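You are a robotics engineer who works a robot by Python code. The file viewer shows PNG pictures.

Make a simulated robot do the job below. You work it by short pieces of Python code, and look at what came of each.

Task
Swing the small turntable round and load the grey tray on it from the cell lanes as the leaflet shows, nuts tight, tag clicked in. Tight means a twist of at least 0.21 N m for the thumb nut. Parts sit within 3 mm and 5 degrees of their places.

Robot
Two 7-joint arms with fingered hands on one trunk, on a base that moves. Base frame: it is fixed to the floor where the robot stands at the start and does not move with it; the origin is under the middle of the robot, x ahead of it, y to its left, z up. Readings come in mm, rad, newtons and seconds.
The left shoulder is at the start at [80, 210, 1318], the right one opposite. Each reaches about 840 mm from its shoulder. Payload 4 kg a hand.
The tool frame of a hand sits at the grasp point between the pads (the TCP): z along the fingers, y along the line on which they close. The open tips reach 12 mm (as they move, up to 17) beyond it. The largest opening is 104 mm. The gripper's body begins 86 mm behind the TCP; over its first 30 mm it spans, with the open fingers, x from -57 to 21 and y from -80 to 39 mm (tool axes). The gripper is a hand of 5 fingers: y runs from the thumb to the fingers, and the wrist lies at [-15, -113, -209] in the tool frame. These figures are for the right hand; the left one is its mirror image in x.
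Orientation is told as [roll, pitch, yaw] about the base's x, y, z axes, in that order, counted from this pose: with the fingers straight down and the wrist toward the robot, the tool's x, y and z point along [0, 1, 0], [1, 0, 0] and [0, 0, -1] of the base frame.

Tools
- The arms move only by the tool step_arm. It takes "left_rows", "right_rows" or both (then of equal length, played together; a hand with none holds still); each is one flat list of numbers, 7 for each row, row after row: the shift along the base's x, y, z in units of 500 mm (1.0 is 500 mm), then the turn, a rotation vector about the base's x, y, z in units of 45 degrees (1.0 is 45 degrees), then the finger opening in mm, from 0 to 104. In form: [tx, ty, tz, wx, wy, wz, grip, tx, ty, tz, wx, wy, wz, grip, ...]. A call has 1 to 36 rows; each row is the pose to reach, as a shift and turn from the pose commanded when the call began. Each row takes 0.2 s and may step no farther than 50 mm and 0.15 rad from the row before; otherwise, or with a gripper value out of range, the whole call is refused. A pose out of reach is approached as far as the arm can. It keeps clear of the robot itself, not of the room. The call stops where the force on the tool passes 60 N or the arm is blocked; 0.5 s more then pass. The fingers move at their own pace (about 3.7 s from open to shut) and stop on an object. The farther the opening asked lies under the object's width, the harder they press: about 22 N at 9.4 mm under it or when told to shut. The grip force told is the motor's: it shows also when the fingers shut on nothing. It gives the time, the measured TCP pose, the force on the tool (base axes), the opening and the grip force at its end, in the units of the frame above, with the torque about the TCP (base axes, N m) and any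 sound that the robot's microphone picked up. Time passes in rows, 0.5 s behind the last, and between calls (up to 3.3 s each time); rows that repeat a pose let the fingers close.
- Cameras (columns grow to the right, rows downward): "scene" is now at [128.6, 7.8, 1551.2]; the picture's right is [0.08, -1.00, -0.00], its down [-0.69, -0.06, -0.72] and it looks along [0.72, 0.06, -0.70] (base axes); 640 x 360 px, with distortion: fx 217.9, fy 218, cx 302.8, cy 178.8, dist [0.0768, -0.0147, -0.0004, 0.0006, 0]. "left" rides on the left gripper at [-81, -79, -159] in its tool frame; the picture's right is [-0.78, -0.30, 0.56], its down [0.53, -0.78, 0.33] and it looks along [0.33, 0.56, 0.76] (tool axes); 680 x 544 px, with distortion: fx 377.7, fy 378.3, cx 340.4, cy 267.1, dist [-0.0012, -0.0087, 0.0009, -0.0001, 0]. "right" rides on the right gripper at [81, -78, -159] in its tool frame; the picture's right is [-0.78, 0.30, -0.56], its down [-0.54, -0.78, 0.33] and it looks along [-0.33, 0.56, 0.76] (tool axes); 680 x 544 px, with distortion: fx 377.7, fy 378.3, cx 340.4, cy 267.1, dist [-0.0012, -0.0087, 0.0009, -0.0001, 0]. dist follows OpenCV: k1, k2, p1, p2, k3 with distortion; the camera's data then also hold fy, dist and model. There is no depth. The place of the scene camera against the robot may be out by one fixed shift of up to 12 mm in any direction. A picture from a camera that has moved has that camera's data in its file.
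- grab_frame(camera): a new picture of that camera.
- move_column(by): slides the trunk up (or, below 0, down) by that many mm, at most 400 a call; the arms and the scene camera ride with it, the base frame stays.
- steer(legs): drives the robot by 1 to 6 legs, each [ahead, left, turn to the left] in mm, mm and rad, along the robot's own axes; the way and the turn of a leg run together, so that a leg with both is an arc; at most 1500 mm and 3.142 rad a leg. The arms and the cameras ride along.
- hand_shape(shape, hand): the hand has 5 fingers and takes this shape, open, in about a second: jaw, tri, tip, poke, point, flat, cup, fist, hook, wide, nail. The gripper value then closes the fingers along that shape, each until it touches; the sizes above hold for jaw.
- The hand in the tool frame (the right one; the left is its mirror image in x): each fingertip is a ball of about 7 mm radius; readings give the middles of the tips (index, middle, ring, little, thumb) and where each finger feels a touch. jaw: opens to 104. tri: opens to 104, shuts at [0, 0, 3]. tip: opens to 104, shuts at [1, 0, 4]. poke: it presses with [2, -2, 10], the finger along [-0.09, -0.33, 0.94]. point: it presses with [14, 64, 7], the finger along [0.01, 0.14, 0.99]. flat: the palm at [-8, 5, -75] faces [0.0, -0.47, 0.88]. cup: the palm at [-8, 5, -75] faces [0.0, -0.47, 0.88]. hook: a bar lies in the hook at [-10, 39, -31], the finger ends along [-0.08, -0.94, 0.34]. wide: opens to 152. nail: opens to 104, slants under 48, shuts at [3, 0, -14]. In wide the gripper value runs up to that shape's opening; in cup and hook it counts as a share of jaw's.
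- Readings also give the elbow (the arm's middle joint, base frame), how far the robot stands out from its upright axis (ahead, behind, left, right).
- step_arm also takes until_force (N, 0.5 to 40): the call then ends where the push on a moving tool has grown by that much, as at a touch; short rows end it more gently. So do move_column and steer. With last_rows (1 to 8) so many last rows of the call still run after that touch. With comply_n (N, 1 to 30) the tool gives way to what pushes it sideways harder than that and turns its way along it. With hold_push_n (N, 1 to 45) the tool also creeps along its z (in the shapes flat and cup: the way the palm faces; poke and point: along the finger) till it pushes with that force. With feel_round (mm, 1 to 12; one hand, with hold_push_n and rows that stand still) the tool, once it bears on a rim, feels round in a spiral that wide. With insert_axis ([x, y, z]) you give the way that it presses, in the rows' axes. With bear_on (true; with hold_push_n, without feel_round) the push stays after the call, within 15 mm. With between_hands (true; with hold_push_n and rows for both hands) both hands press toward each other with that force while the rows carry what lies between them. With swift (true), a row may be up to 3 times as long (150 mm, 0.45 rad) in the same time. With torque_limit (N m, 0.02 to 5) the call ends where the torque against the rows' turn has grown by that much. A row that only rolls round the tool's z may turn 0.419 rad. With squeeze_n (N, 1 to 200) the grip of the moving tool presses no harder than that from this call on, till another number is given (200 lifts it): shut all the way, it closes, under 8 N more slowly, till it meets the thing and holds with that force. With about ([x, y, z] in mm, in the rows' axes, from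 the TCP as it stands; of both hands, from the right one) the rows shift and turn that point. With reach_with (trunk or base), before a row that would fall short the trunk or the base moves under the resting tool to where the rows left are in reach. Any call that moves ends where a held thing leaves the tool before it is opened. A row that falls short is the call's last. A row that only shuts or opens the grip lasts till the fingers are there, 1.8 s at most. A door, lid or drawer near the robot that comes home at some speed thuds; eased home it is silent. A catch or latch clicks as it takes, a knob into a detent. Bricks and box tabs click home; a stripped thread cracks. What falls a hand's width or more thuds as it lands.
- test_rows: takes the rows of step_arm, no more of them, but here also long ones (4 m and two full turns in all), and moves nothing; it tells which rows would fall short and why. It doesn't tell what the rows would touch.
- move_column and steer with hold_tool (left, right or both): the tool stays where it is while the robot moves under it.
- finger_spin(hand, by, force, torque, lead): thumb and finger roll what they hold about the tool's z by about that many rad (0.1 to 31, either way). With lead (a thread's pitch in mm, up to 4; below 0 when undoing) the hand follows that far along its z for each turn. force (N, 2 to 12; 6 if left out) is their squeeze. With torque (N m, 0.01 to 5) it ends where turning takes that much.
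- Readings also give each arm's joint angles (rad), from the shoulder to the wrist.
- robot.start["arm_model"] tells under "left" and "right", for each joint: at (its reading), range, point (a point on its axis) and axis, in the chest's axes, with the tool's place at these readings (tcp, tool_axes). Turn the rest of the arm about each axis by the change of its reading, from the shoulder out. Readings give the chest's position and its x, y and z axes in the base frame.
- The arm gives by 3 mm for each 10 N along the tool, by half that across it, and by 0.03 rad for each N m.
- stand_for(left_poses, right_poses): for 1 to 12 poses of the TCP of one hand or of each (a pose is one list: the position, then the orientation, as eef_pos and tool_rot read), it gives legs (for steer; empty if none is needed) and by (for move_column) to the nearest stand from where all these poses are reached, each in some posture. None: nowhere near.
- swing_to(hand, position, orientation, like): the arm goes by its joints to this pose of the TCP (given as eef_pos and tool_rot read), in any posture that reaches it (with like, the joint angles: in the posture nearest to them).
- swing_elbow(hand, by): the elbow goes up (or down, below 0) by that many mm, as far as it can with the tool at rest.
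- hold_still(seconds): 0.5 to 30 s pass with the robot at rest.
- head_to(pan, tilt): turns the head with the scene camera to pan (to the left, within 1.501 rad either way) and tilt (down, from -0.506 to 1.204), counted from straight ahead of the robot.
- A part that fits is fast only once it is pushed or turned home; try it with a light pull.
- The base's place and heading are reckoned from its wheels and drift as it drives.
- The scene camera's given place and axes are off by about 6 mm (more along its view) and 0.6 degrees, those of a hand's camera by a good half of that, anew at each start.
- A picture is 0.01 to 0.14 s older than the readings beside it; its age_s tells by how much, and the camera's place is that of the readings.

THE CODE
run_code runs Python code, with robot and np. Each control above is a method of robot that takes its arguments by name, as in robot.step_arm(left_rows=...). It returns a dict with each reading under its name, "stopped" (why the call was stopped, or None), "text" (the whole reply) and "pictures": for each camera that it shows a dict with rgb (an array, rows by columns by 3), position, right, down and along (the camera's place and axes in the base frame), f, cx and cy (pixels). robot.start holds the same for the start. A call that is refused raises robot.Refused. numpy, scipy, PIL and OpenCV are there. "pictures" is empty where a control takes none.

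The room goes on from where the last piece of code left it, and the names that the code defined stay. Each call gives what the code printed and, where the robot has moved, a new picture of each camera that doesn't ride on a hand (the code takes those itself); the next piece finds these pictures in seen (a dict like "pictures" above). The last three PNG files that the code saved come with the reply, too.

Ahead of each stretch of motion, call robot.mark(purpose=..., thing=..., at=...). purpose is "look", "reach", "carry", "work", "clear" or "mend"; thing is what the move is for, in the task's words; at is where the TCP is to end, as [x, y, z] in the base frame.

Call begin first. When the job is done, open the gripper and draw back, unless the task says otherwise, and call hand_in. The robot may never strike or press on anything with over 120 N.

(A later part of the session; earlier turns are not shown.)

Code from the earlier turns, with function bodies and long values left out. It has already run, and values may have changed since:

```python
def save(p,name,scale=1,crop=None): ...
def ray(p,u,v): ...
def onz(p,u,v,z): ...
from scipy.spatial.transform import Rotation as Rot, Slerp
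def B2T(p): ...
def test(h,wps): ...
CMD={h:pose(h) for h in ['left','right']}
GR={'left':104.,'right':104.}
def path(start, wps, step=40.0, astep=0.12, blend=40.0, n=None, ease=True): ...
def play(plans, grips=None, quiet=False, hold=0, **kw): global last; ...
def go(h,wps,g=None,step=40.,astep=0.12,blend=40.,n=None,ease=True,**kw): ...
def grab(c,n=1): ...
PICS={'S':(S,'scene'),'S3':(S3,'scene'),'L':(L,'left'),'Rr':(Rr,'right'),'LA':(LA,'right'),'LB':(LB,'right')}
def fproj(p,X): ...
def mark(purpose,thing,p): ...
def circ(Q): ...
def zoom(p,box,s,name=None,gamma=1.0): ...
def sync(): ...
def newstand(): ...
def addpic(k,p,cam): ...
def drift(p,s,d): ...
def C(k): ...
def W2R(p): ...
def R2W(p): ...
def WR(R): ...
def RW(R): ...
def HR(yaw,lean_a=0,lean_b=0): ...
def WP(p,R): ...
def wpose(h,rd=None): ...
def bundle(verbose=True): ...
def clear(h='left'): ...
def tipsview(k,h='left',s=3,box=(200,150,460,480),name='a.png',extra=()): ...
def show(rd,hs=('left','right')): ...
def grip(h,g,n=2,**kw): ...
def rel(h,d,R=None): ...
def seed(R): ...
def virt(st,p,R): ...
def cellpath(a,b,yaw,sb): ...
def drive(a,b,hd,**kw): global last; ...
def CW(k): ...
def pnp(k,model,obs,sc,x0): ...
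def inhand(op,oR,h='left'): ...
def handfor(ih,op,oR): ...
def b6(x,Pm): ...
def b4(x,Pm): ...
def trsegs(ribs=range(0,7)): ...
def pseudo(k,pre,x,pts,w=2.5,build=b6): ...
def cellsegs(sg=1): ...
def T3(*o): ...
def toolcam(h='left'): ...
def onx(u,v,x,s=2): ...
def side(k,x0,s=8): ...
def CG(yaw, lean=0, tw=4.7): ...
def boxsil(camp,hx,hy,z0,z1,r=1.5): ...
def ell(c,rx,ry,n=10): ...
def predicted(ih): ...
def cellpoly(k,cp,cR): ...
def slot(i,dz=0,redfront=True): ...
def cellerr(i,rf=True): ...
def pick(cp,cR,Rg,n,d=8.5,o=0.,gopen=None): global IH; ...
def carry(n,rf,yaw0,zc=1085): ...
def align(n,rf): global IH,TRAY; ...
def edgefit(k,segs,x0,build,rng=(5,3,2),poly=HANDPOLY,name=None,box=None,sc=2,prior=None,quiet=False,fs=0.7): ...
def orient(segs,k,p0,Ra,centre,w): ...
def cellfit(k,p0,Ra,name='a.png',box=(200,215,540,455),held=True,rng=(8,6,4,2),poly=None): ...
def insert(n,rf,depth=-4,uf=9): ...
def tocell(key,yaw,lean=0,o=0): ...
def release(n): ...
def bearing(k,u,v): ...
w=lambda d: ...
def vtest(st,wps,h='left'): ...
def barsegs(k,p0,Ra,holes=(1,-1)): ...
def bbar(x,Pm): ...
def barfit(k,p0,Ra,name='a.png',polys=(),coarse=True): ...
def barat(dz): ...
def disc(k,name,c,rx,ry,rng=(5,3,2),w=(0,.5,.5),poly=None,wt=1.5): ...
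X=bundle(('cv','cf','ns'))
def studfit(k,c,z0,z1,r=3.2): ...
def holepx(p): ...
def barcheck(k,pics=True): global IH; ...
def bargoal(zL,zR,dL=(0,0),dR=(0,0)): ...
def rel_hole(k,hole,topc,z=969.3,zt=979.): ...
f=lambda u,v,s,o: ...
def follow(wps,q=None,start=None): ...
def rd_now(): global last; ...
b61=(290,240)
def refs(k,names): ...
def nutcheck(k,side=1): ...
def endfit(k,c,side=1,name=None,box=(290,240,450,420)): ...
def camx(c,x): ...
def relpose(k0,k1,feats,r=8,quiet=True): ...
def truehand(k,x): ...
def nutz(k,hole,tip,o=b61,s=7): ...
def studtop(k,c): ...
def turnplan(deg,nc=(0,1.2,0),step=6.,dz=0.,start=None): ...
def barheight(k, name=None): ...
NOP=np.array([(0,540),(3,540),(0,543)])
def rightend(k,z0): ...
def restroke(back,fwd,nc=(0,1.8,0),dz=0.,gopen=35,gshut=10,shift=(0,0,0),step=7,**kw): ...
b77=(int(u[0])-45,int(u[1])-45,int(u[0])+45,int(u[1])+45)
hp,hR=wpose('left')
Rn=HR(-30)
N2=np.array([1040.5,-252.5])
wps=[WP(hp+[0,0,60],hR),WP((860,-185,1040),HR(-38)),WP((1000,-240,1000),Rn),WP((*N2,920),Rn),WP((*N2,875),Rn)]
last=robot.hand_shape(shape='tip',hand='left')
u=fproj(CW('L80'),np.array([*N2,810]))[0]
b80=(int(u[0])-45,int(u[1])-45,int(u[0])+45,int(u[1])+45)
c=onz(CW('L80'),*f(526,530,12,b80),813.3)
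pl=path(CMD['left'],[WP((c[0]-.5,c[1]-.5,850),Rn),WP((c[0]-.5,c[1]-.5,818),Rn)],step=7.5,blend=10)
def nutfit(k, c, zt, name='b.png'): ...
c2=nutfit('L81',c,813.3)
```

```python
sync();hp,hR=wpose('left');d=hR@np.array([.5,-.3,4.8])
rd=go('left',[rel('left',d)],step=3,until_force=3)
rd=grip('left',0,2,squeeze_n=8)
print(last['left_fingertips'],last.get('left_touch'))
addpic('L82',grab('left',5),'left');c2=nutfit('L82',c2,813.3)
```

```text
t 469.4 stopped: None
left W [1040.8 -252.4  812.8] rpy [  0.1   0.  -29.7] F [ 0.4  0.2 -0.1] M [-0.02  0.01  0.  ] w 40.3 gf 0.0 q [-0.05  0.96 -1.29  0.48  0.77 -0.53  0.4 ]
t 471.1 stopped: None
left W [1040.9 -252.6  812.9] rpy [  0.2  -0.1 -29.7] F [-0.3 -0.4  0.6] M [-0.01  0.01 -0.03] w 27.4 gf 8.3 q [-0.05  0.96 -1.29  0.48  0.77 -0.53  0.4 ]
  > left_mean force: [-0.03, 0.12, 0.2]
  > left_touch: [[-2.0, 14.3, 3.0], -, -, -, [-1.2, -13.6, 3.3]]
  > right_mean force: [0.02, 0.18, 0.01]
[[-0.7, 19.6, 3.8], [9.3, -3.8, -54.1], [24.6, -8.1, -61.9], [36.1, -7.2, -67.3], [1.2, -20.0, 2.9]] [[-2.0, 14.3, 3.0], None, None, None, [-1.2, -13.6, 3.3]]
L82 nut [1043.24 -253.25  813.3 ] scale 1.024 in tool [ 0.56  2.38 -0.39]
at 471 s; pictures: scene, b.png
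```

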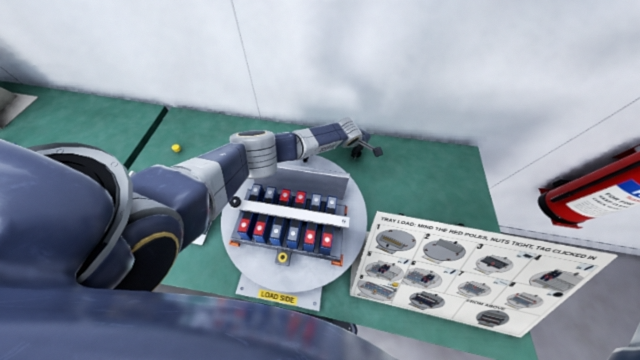

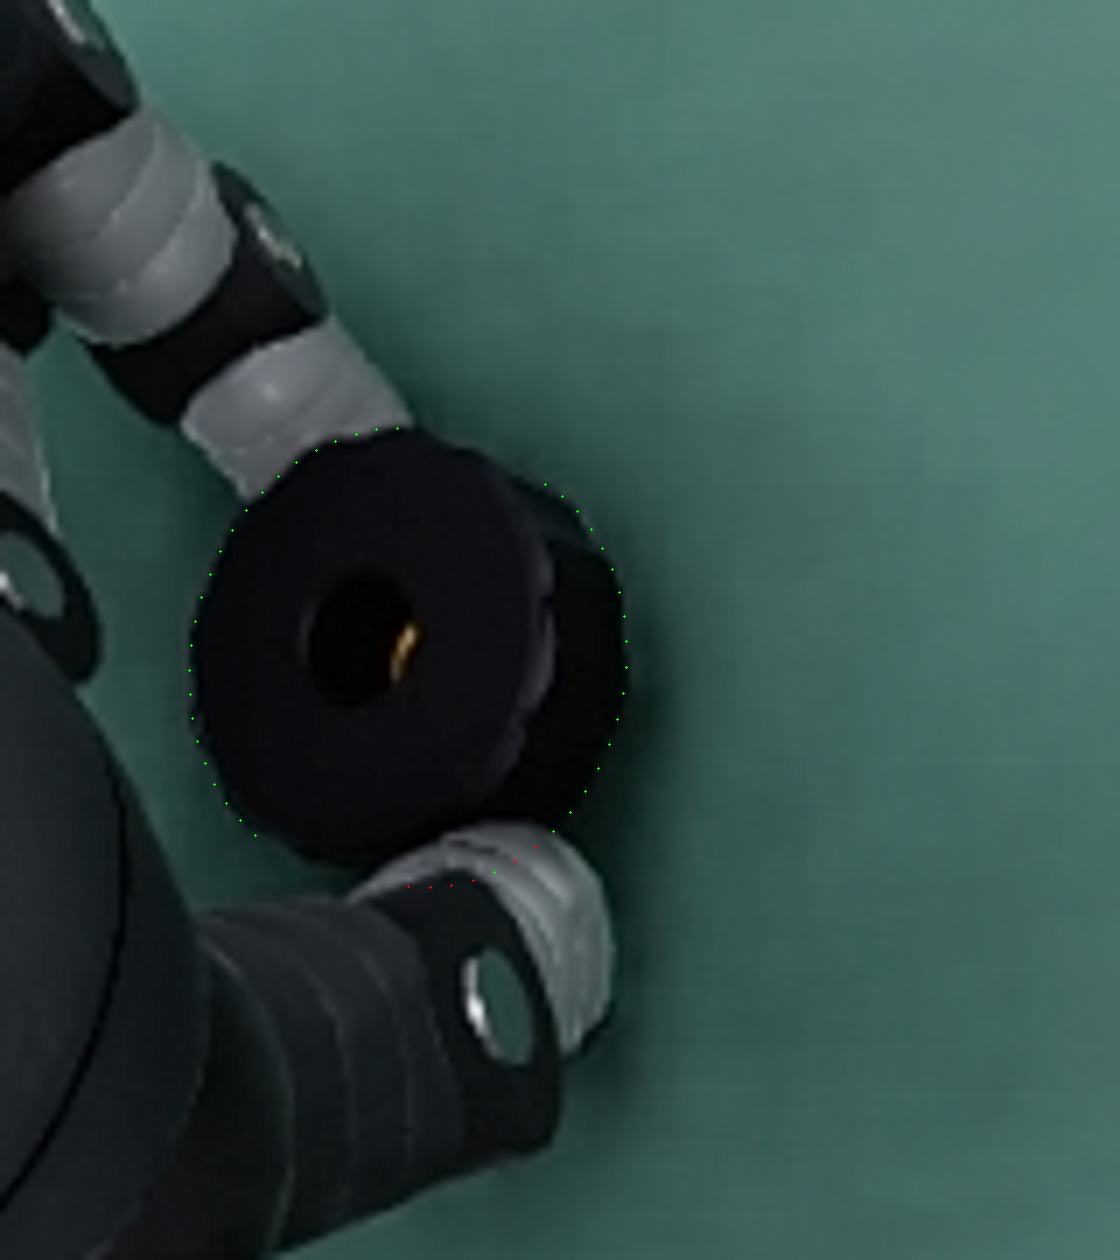

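```python
hp,hR=wpose('left');c=onz(CW('L82'),*f(360,638,7,b61),813.9);NT=hR.T@(c-hp);NAX=hR.T@np.array([0,0,-1.]);print(NT,NAX)
sync();Rs=HR(-38);SR=np.array([697.3,-205.8]);T=SR-(Rs@NT)[:2]
wps=[WP(hp+[-3,2,70],hR),WP((990,-240,1015),HR(-32)),WP((850,-205,1055),HR(-35)),WP((*T,1055),Rs),WP((*T,1022),Rs)]
print(test('left',wps+[WP((*T,975),Rs),WP((*T,975),HR(-25)),WP((*T,975),HR(-90))]).split('\n')[0])
mark('carry','thumb nut',W2R((*T,982)))
rd=go('left',wps,step=36,blend=28);clear()
addpic('L83',grab('left',5),'left');zoom(PICS['L83'][0],(290,240,450,420),7,'b.png',.7);save(PICS['L83'][0],'l.png',2)
```

```text
[-0.009  2.078 -0.996] [-0.004 -0.002  1.   ]
every row is in reach
t 475.0 stopped: None
left W [ 693.  -204.6 1023. ] rpy [ -0.2  -0.2 -38.2] F [ 0.1 -0.3  0.1] M [ 0.02  0.04 -0.03] w 26.5 gf 8.0 q [ 0.44  0.93 -1.73  2.28  0.35 -1.65  1.2 ]
  > left_touch: [[-0.9, 15.1, 2.9], -, -, -, [0.5, -15.0, 3.1]]
elbowW [ 741.  133. 1134.] wristW [ 611. -121. 1232.] leaflet gap [387. 229. 163.]
at 475 s; pictures: scene, b.png, l.png
```

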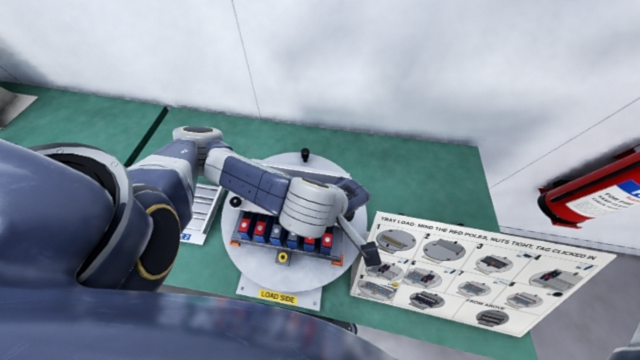

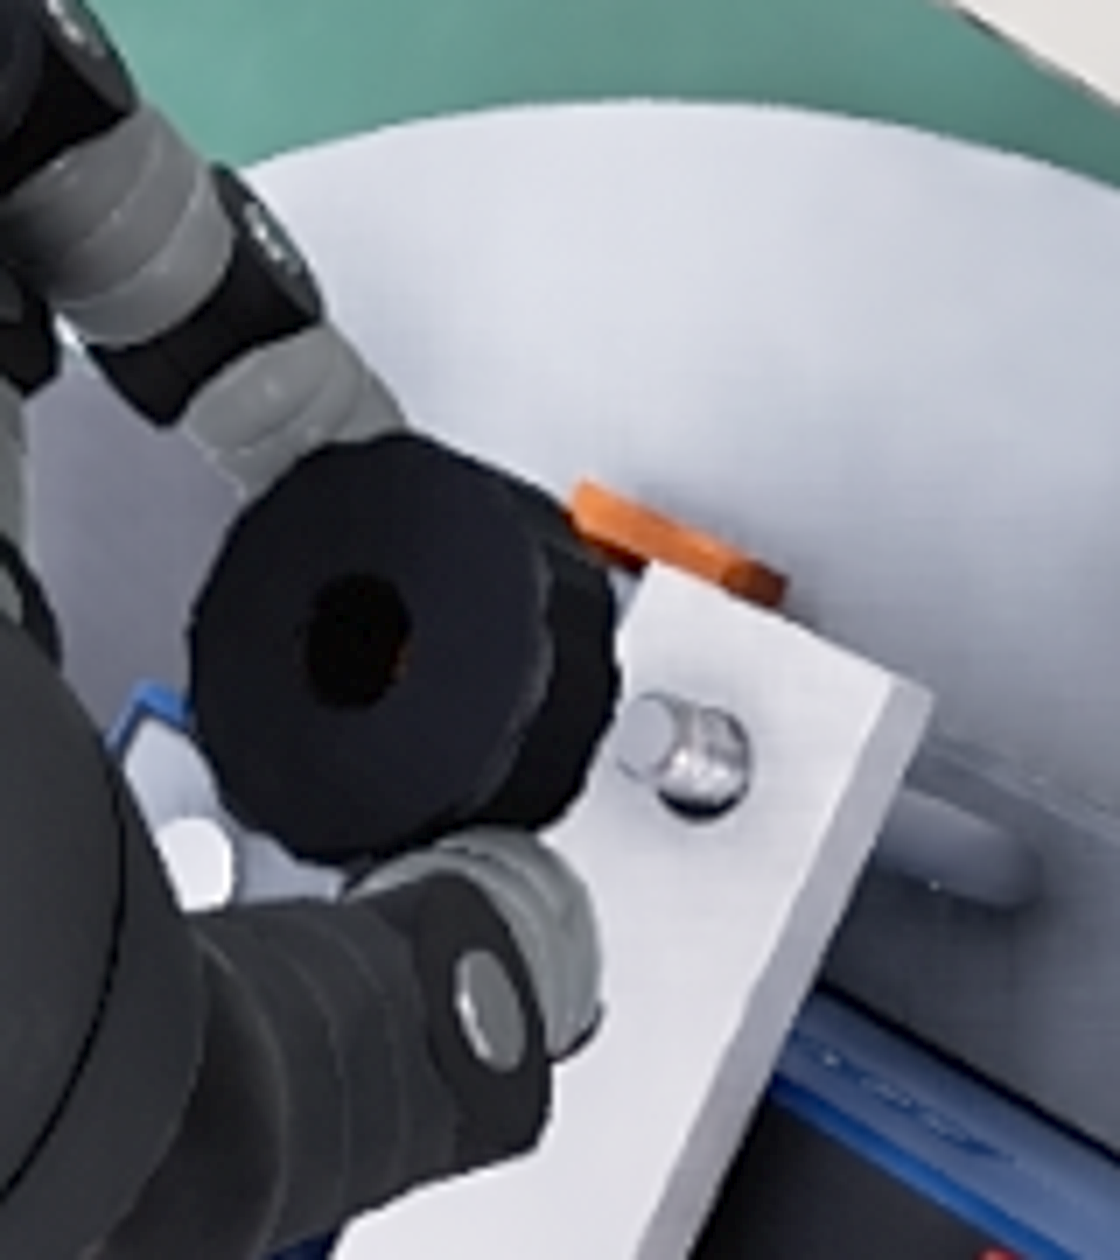

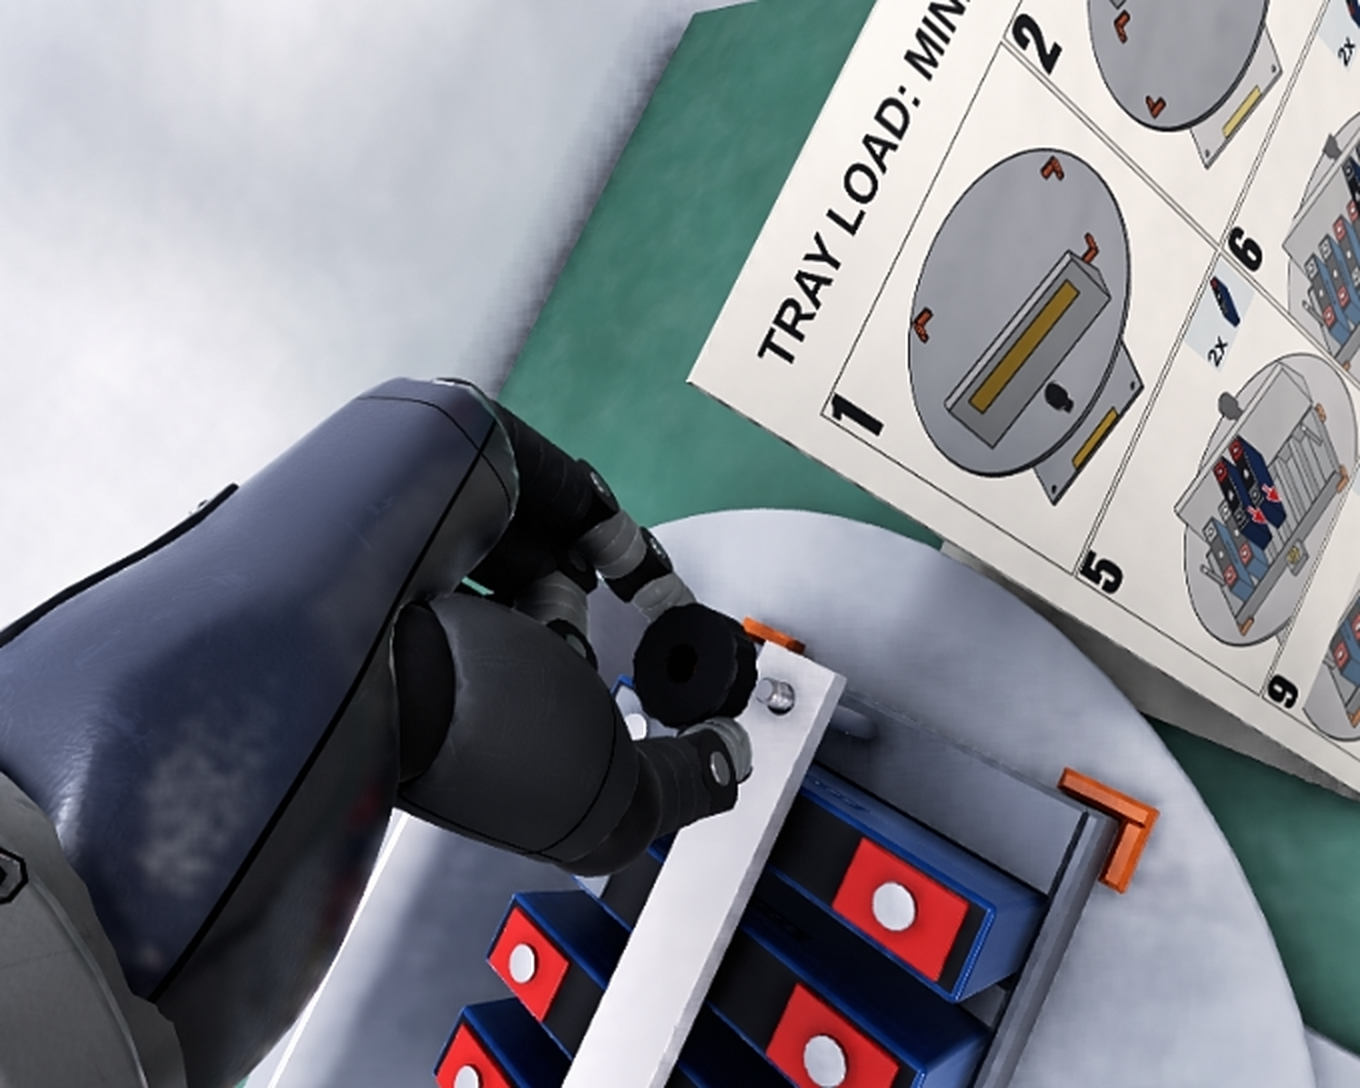

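```python
k='L83';rel_hole(k,f(703,762,7,b61),f(644,734,7,b61),z=967.5)
st=onz(CW(k),*f(644,734,7,b61),979.);hp,hR=wpose('left')
o,dd=ray(toolcam(),*f(357,640,7,b61));NT=o+dd*(-1.0-o[2])/dd[2];print(NT)
FE2=[(u/2,v/2,z) for u,v,z in [(894,906,958.6),(825,1057,958.6),(523,962,958.6),(866,838,955),(966,905,955),(937,982,955),(835,912,955),(568,960,955),(515,908,955),(545,1005,955),(1068,772,875),(1155,812,875),(1120,888,875)]]
def nutoff(k):
    addpic(k,grab('left',4),'left');x=relpose('L83',k,FE2);p,R=truehand(k,x);d=p+R@(NT+NAX*12.3)-st
    RP={n:B2T(X[n]) for n in ('cf6','cb5')};a,b=refs('L83',RP),refs(k,RP);off=np.mean([b[n][:2]-a[n][:2] for n in b if n in a],0);hp,hR=wpose('left')
    print('   nut-stud',d.round(2),'| by poles',(hp+hR@(NT+NAX*12.3)-st-np.r_[off,0]).round(2));zoom(PICS[k][0],(290,240,450,420),7,'b.png',.7);return d
T=st+[0,0,5]-Rs@(NT+NAX*12.3);print(st,T,R2W(CMD['left'][0]))
rd=go('left',[WP(T+[0,0,14],Rs),WP(T,Rs)],step=8,blend=5)
d=nutoff('L84')
```

```text
L83 [ 697.79 -204.53  967.5 ] [ 697.73 -205.03  979.  ] n [-0.12  0.99] across 0.49 along 0.11 slope 0.5370633686605627
[ 0.306  2.143 -1.   ]
[ 697.735 -205.03   979.   ] [ 695.908 -203.928  995.3  ] [ 695.668 -204.513 1022.   ]
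t 476.7 stopped: None
left W [ 695.3 -202.6  995.6] rpy [ -0.2  -0.2 -38.2] F [-0.3 -0.4  0.5] M [ 0.   -0.05  0.  ] w 27.0 gf 8.0 q [ 0.5   0.9  -1.85  2.23  0.26 -1.56  1.2 ]
  > left_touch: [[-0.7, 15.1, 3.3], -, -, -, [0.4, -13.8, 3.5]]
L84 n 12 rms 0.18 dcam [0.17 0.41 0.09] [-0.04  0.   -0.07]
   nut-stud [-0.02 -0.22  4.7 ] | by poles [-0.29  1.45  5.31]
at 477 s; pictures: scene, b.png
```

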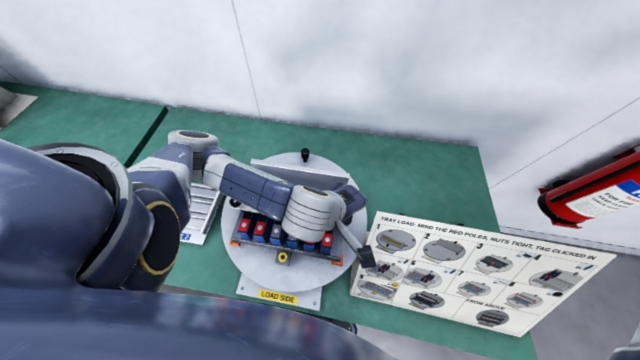

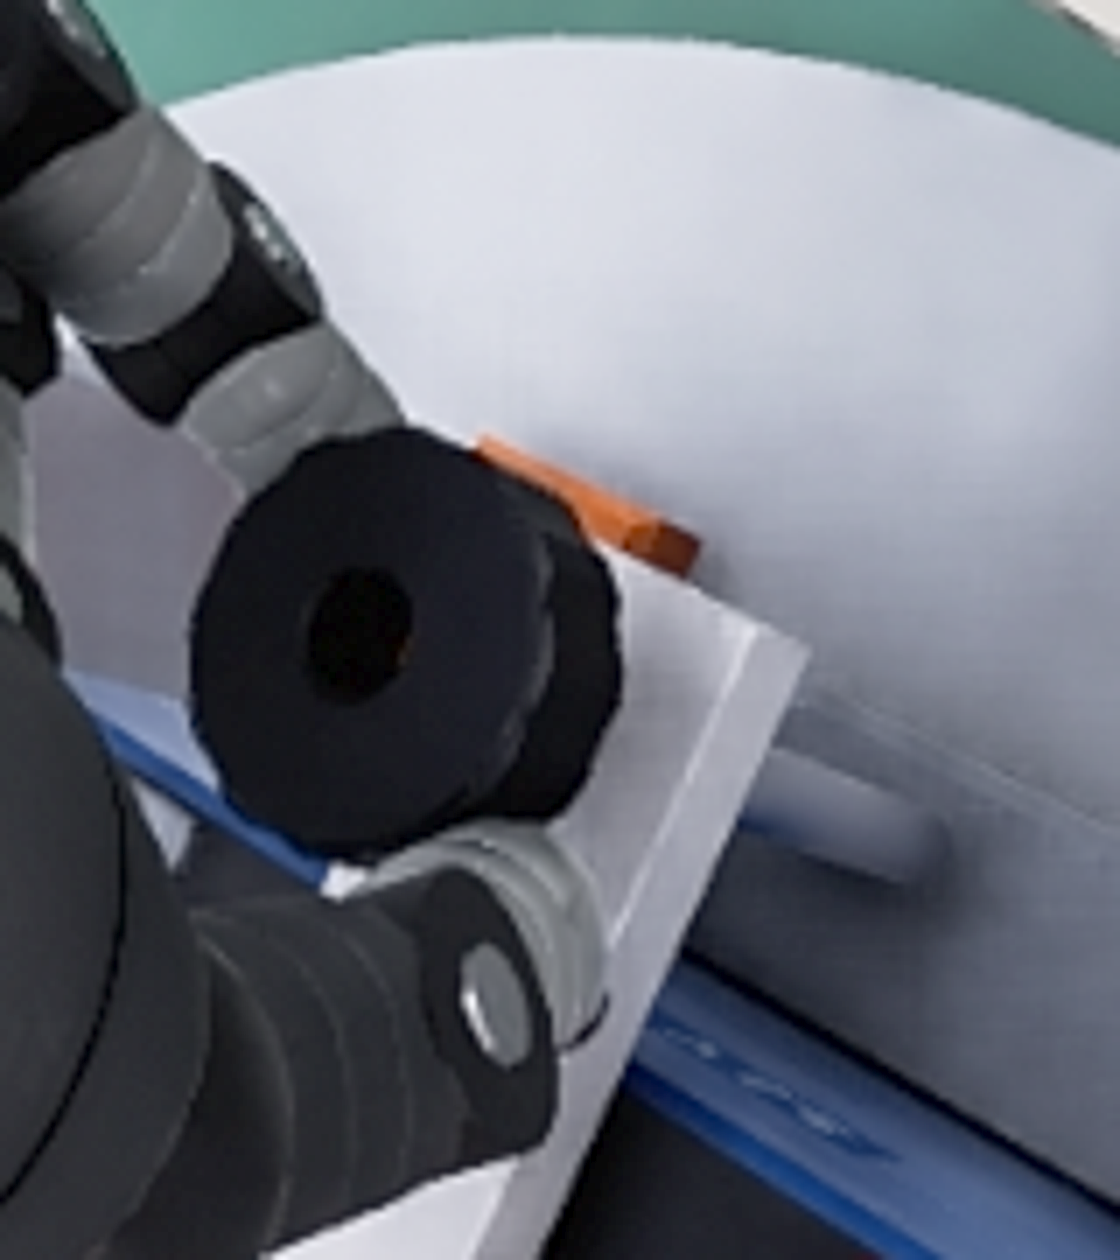

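```python
pl=[rel('left',(-.1,0.2,-z)) for z in (1,2.5,4,5,6,7)]
rd=play({'left':pl},hold=6,hold_push_n=2.5)
d=nutoff('L85')
```

```text
t 479.2 stopped: None
left W [ 694.8 -203.6  991.8] rpy [ -0.2  -0.2 -38.2] F [-0.1 -0.5  3. ] M [ 0.01  0.01 -0.04] w 27.7 gf 8.3 q [ 0.51  0.89 -1.88  2.22  0.24 -1.55  1.21]
  > left_mean force: [0.52, -0.19, 3.17]
  > left_touch: [[-0.6, 14.6, 2.5], -, -, -, [0.4, -14.1, 3.2]]
  > right_mean force: [0.11, 0.02, -0.02]
L85 n 12 rms 0.14 dcam [0.15 0.23 0.27] [ 0.02 -0.07 -0.1 ]
   nut-stud [-0.93  0.72  0.41] | by poles [-0.52  0.45  1.51]
at 479 s; pictures: scene, b.png
```

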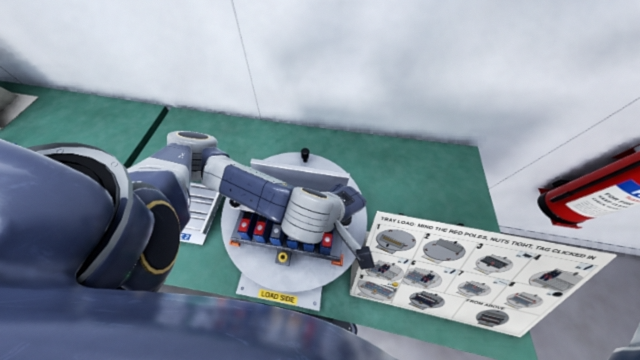

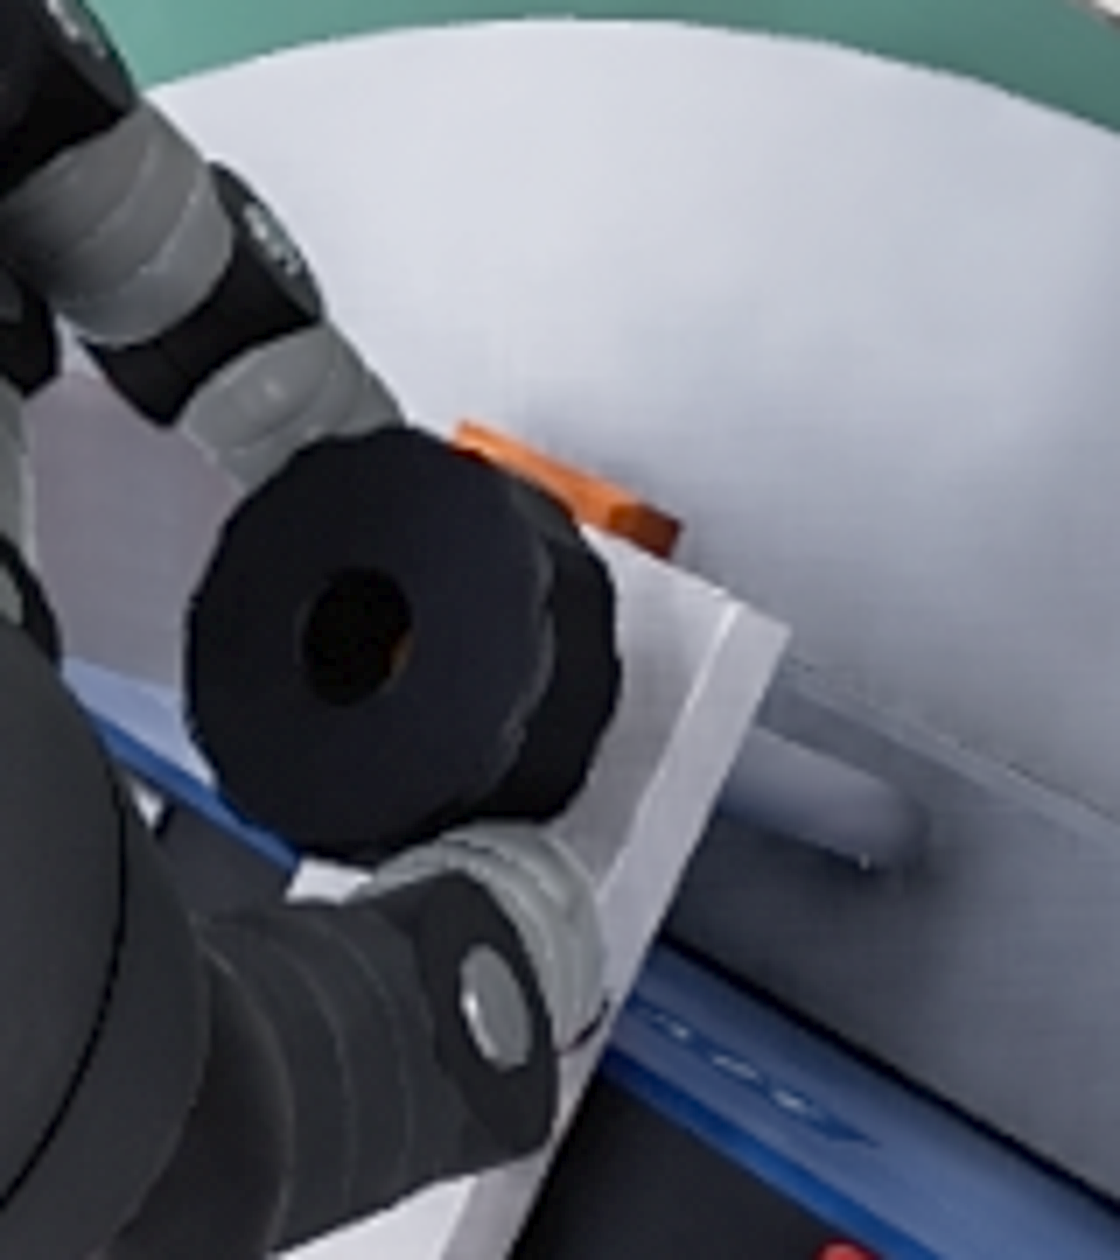

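```python
pl=[rel('left',(1.1*s,-0.8*s,0)) for s in (.25,.5,.75,1)]
rd=play({'left':pl},hold=7,hold_push_n=2)
d=nutoff('L86')
```

```text
t 481.6 stopped: None
left W [ 696.2 -205.2  991.1] rpy [ -0.2  -0.2 -38.2] F [ 0.2 -0.1  0.8] M [ 0.03 -0.02  0.03] w 24.7 gf 7.7 q [ 0.5   0.89 -1.87  2.22  0.25 -1.55  1.2 ]
  > left_mean force: [0.22, 0.06, 2.01]
  > left_touch: [[-2.2, 16.5, 4.0], -, -, -, [-1.0, -14.6, 2.7]]
  > right_mean force: [0.18, -0.02, 0.23]
L86 n 12 rms 0.16 dcam [-0.6  -0.02  1.39] [ 0.05  0.08 -0.18]
   nut-stud [ 0.35 -0.41  1.02] | by poles [ 0.03 -1.03  0.81]
at 482 s; pictures: scene, b.png
```

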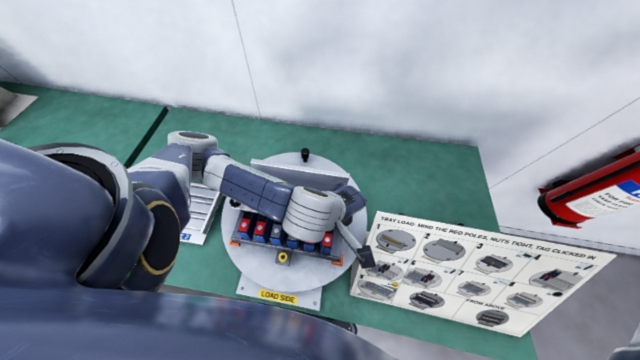

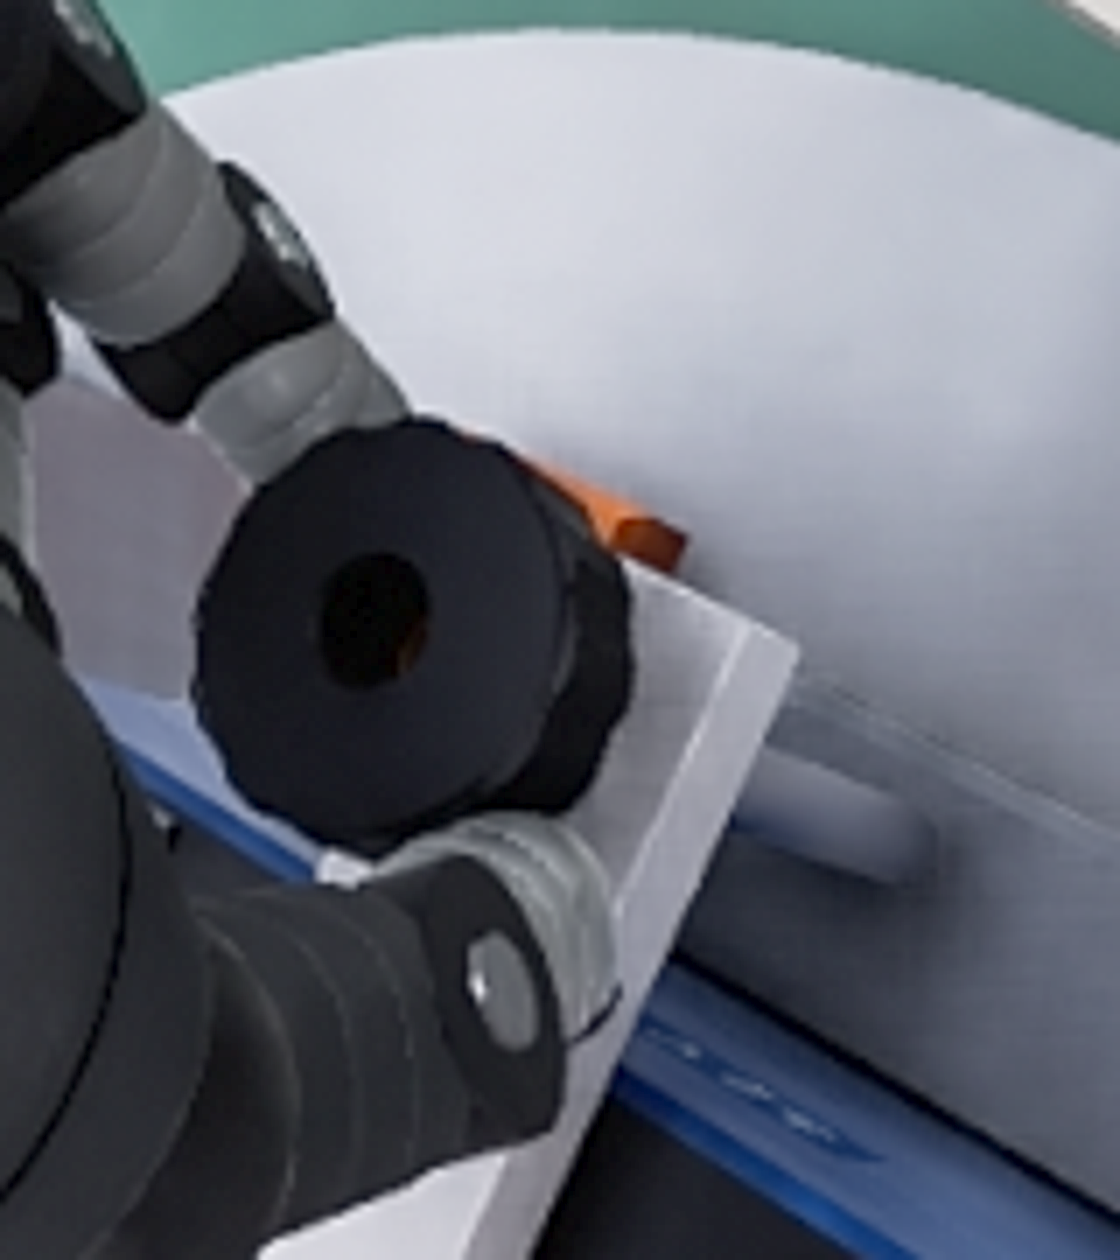

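```python
def nutpose(k,x0=(0,2,-1,0,0),name=None):
    # pose of the held nut in the tool frame, by the outline and the hole; z held by the size
    cw=CW(k);p,R=truehand(k,np.zeros(6));tc=toolcam();d=np.arctan2(*(-tc['position'][:2])[::-1]);sg=[]
    for t0,t1,z in ((-80,80,-1.),(100,222,-10.5)):
        t=d+np.radians(np.linspace(t0,t1,13));P_=np.c_[15.4*np.cos(t),15.4*np.sin(t),0*t-z];sg+=[(P_[i],P_[i+1],0) for i in range(12)]
    sg=orient(sg,k,p,R,(0,0,5),(-.33,-.33,-.33));sh=orient(ell((0,0,0),4.55,4.55,14),k,p,R,(0,0,0),(-.33,-.33,-.33))
    bld=lambda x,Pm:(Rot.from_rotvec([x[3],x[4],0]).apply(Pm)+x[:3])@R.T+p
    x=edgefit(k,sg+sh,x0,bld,rng=(5,3,2,1.5),poly=NOP,quiet=True,name=name,box=(290,240,450,420),sc=7,prior=lambda x:np.array([(x[2]-x0[2])/3]))
    ax=Rot.from_rotvec([x[3],x[4],0]).apply([0,0,1.]);print(k,'top',x[:3].round(2),'tilt',np.degrees(x[3:]).round(1),'bottom',(x[:3]+ax*12.3).round(2));return x[:3],ax
for k in ('L63','L64','L67','L68'): nutpose(k,(0,0,-.6,0,0))
for k in ('L82','L83','L84','L85','L86'):
    t,ax=nutpose(k,name='a.png')
    if k>'L83':
        p,R=truehand(k,relpose('L83',k,FE2));print('    bottom-stud',(p+R@(t+ax*12.3)-st).round(2),'in tool axes',(R.T@(p+R@(t+ax*12.3)-st)).round(2))
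for k in ('L83','L84','L85','L86'): studfit(k,st[:2],885,925,3.8)
```

```text
L63 top [ 2.09  1.05 -0.76] tilt [-1.   1.4] bottom [ 2.4   1.27 11.53]
L64 top [ 2.23  1.16 -0.53] tilt [-1.7 -0. ] bottom [ 2.22  1.53 11.77]
L67 top [ 2.23  1.06 -0.56] tilt [-1.2  1. ] bottom [ 2.44  1.32 11.74]
L68 top [ 2.47  1.47 -0.57] tilt [-1.1 -0.8] bottom [ 2.3   1.69 11.73]
L82 top [-0.26  1.81 -1.24] tilt [-2.6  2.7] bottom [ 0.31  2.37 11.04]
L83 top [ 0.34  2.02 -1.12] tilt [-1.9  1. ] bottom [ 0.56  2.43 11.17]
L84 top [-0.05  2.33 -1.17] tilt [-1.   2.4] bottom [ 0.46  2.56 11.12]
L84 n 12 rms 0.18 dcam [0.17 0.41 0.09] [-0.04  0.   -0.07]
    bottom-stud [ 0.45 -0.33  4.88] in tool axes [-0.    0.57 -4.88]
L85 top [ 0.07  2.35 -1.23] tilt [-2.2  3.1] bottom [ 0.73  2.82 11.05]
L85 n 12 rms 0.14 dcam [0.15 0.23 0.27] [ 0.02 -0.07 -0.1 ]
    bottom-stud [-0.08  0.65  0.66] in tool axes [ 0.46 -0.47 -0.67]
L86 top [-1.51  2.61 -1.2 ] tilt [-0.8  6.2] bottom [-0.18  2.78 11.02]
L86 n 12 rms 0.16 dcam [-0.6  -0.02  1.39] [ 0.05  0.08 -0.18]
    bottom-stud [ 0.6  -1.17  1.3 ] in tool axes [-0.55  1.2  -1.29]
stud [ 697.735 -205.03 ] shift [ 0.   -0.02] radius 3.99
stud [ 697.735 -205.03 ] shift [ 0.   -0.02] radius 3.93
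stud [ 697.735 -205.03 ] shift [-0.    0.03] radius 3.96
stud [ 697.735 -205.03 ] shift [-0.01  0.07] radius 3.98
at 482 s; pictures: a.png
```

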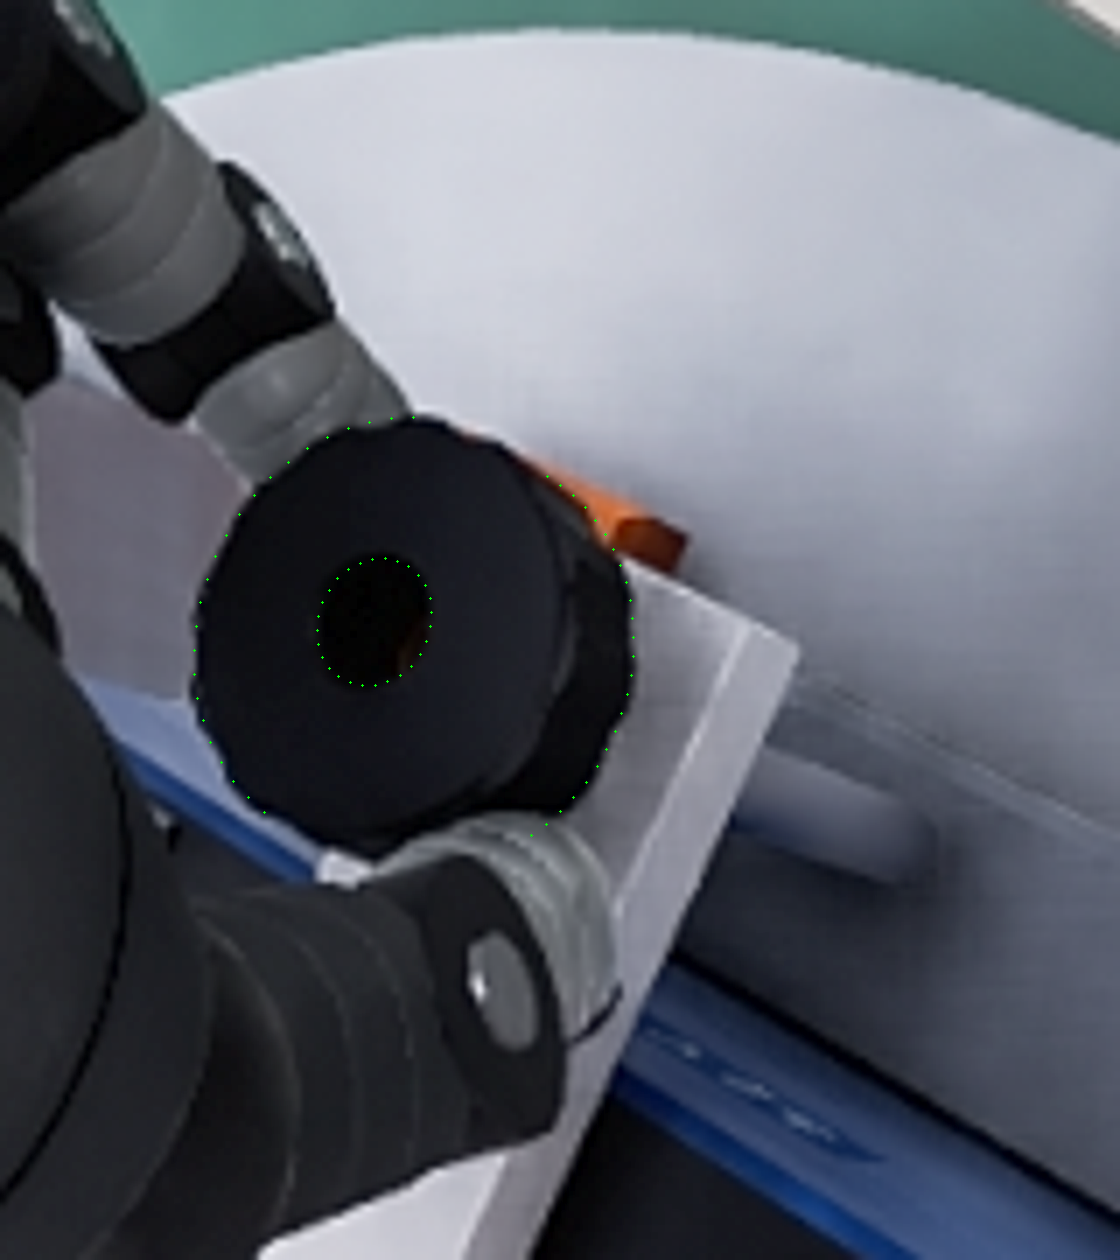

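```python
pl=[rel('left',d) for d in [(.2,.1,.8),(1.1,.6,1.2),(2.1,1.1,1.0)]]
rd=play({'left':pl})
addpic('L87',grab('left',4),'left');t,ax=nutpose('L87',name='a.png');p,R=truehand('L87',relpose('L83','L87',FE2));print('    bottom-stud',(p+R@(t+ax*12.3)-st).round(2))
```

```text
t 482.6 stopped: None
left W [ 697.8 -203.   991.4] rpy [ -0.2  -0.1 -38.2] F [ 0.7 -0.4 -0.5] M [-0.01 -0.02  0.03] w 24.8 gf 8.3 q [ 0.52  0.89 -1.87  2.22  0.26 -1.54  1.2 ]
  > left_touch: [[-2.0, 15.6, 4.0], -, -, -, [-1.0, -13.8, 2.6]]
L87 top [-0.78  2.61 -1.15] tilt [-0.2  1.5] bottom [-0.45  2.66 11.14]
L87 n 12 rms 0.16 dcam [ 0.47 -1.09  0.41] [0.04 0.03 0.03]
    bottom-stud [1.89 0.01 1.1 ]
at 483 s; pictures: scene, a.png
```

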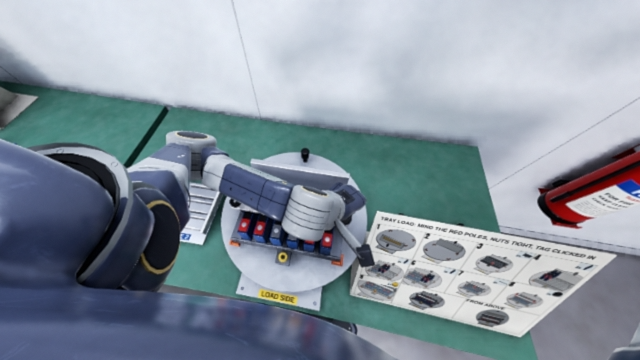

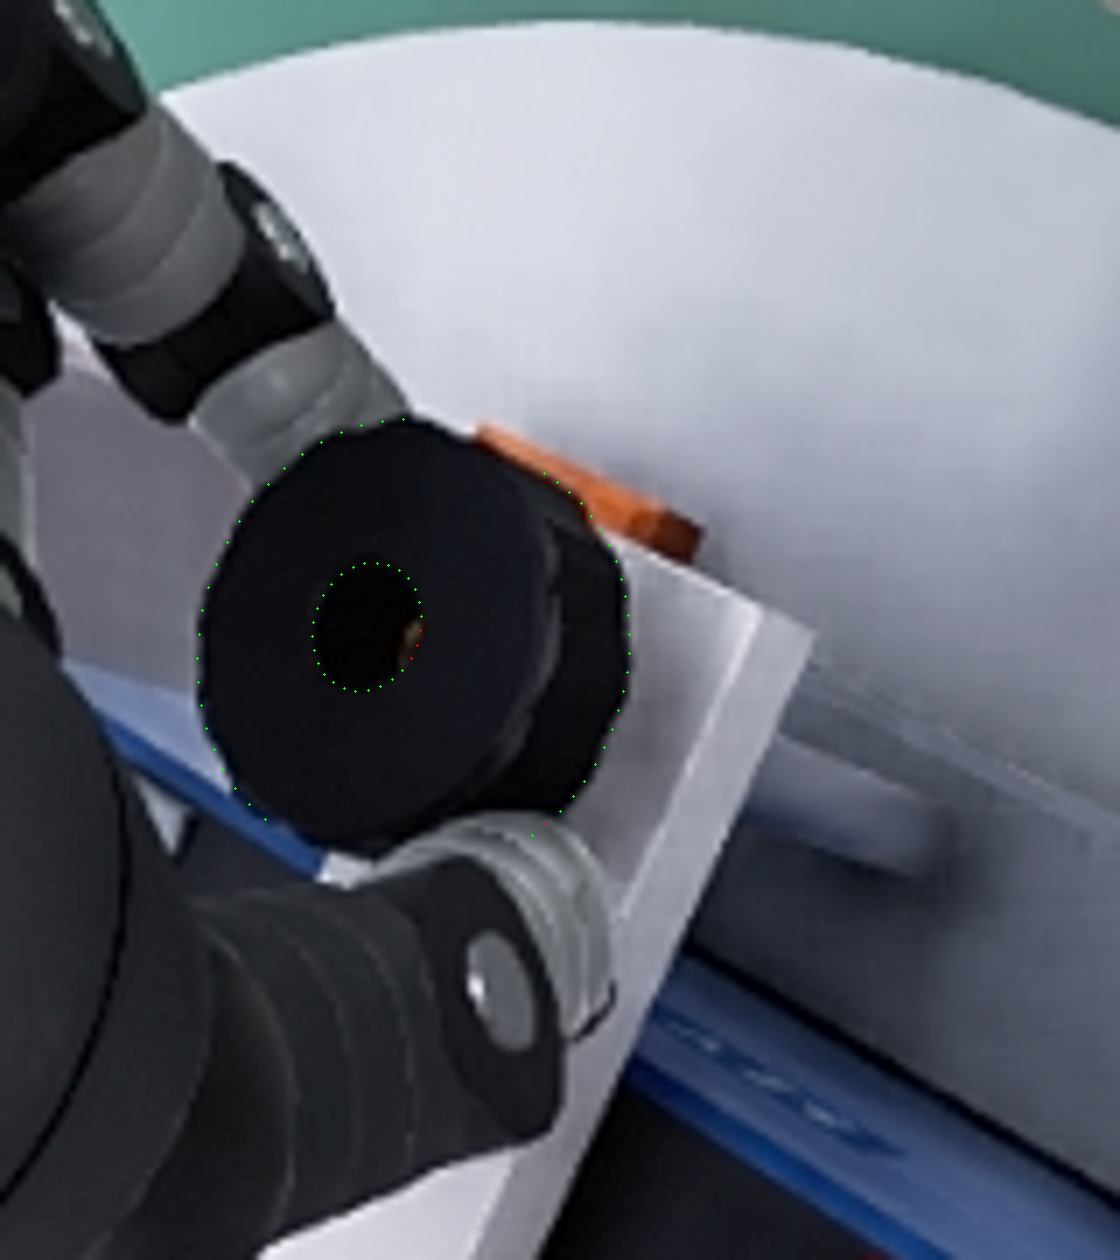

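```python
pl=[rel('left',d) for d in [(.4,0,-.2),(.7,0,-.8),(.7,0,-1.5)]]
rd=play({'left':pl},hold=8,hold_push_n=2.5)
addpic('L88',grab('left',4),'left');t,ax=nutpose('L88',name='a.png');p,R=truehand('L88',relpose('L83','L88',FE2));print('    bottom-stud',(p+R@(t+ax*12.3)-st).round(2))
```

```text
t 485.1 stopped: None
left W [ 697.7 -204.   980.4] rpy [ -0.2  -0.2 -38.2] F [-0.1  1.2  0.2] M [-0.   -0.02  0.05] w 25.4 gf 7.9 q [ 0.54  0.88 -1.91  2.2   0.22 -1.5   1.2 ]
  > left_mean force: [-0.21, 0.06, -0.28]
  > left_touch: [[-2.8, 15.1, 3.9], -, -, -, [-1.3, -14.3, 1.8]]
  > right_mean force: [-0.2, 0.03, 0.1]
L88 top [-0.62  2.22 -1.16] tilt [-0.4  2.9] bottom [ 0.    2.3  11.13]
L88 n 12 rms 0.17 dcam [0.01 1.12 0.84] [ 0.   -0.04 -0.22]
    bottom-stud [  2.61   0.45 -10.11]
at 485 s; pictures: scene, a.png
```

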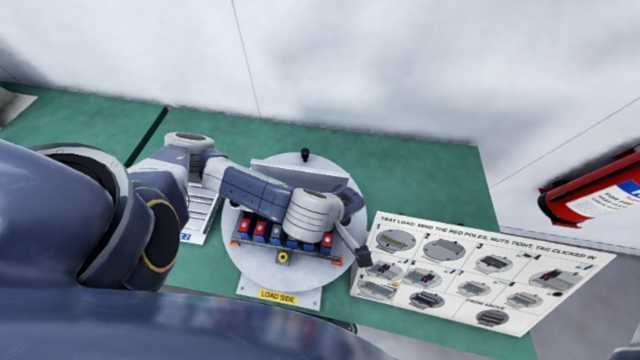

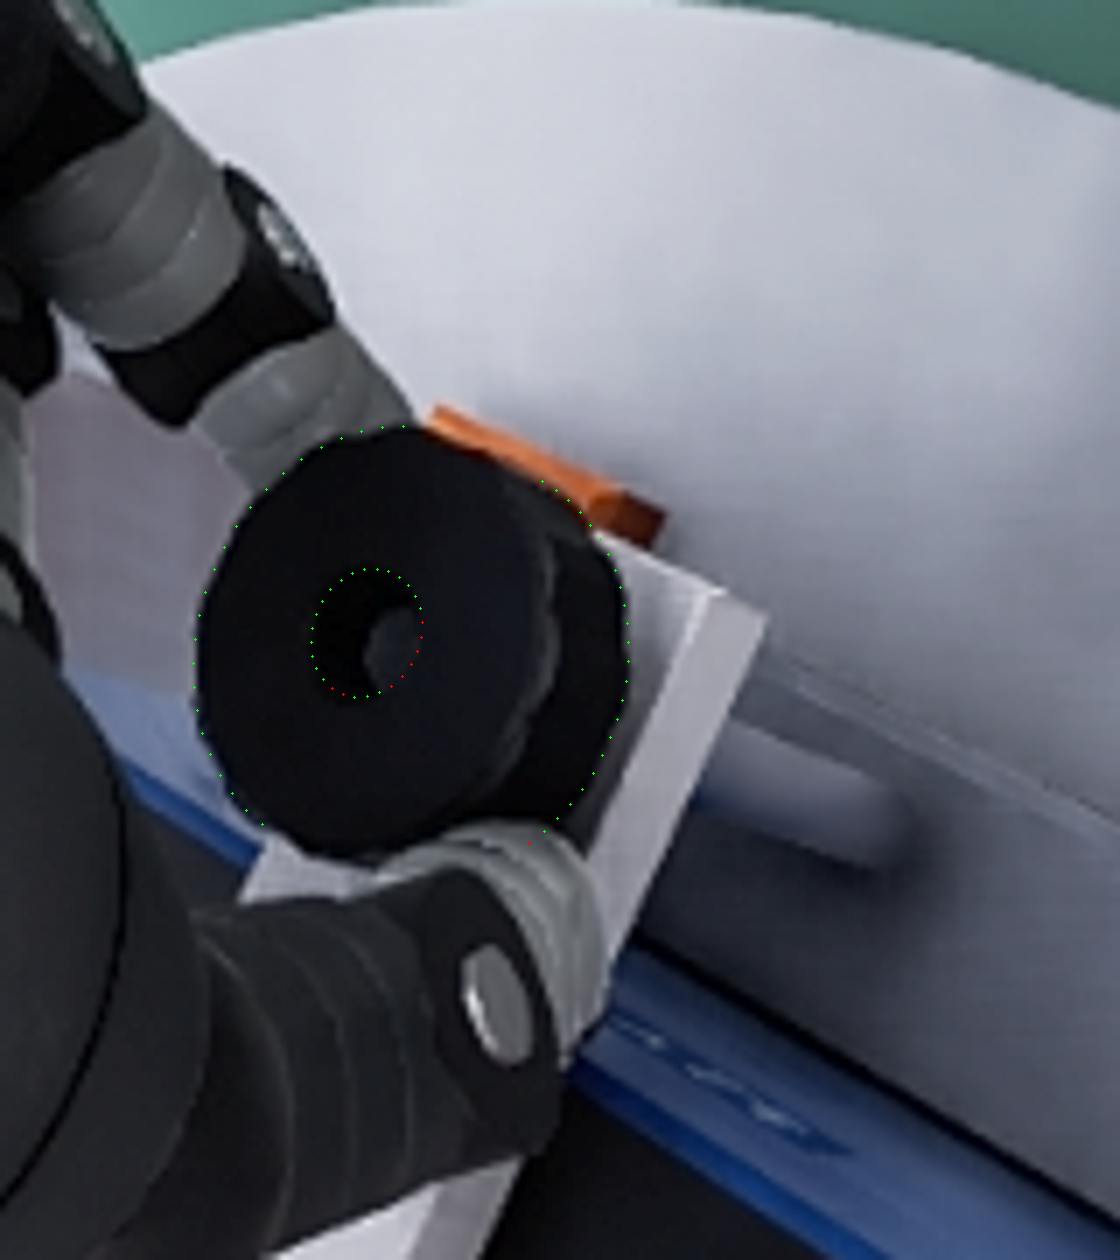

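```python
nutz('L88',(367,633),(402,650))
mark('work','thumb nut',W2R((697,-204,977)))
last=robot.finger_spin(hand='left',by=17.5,force=6,lead=1.2);sync();GR['left']=last['left_width'];show(last,['left']);print(last['left_fingertips'])
addpic('L89',grab('left',4),'left');zoom(PICS['L89'][0],(290,240,450,420),7,'b.png',.6);p,R=truehand('L89',relpose('L83','L89',FE2));print(p)
```

```text
stud [ 697.2 -205.7  979. ] nut top 983.6 miss 0.26
t 540.5 stopped: None
left W [ 697.9 -204.5  976.1] rpy [ -0.2  -0.2 -38.2] F [ 0.6  0.1 -0.5] M [ 0.02 -0.06 -0.01] w 33.2 gf 0.1 q [ 0.54  0.88 -1.92  2.19  0.21 -1.49  1.21]
  > fingers rolled: 17.453
  > strokes: 28
[[-1.3, 24.5, 4.3], [8.9, -3.2, -52.7], [24.9, -4.2, -60.6], [36.4, -7.0, -64.7], [-0.2, -23.8, 3.2]]
L89 n 12 rms 0.2 dcam [ 1.36 -0.41  0.98] [ 0.12  0.19 -0.06]
[ 698.692 -203.534  976.603]
at 540 s; pictures: scene, b.png
```

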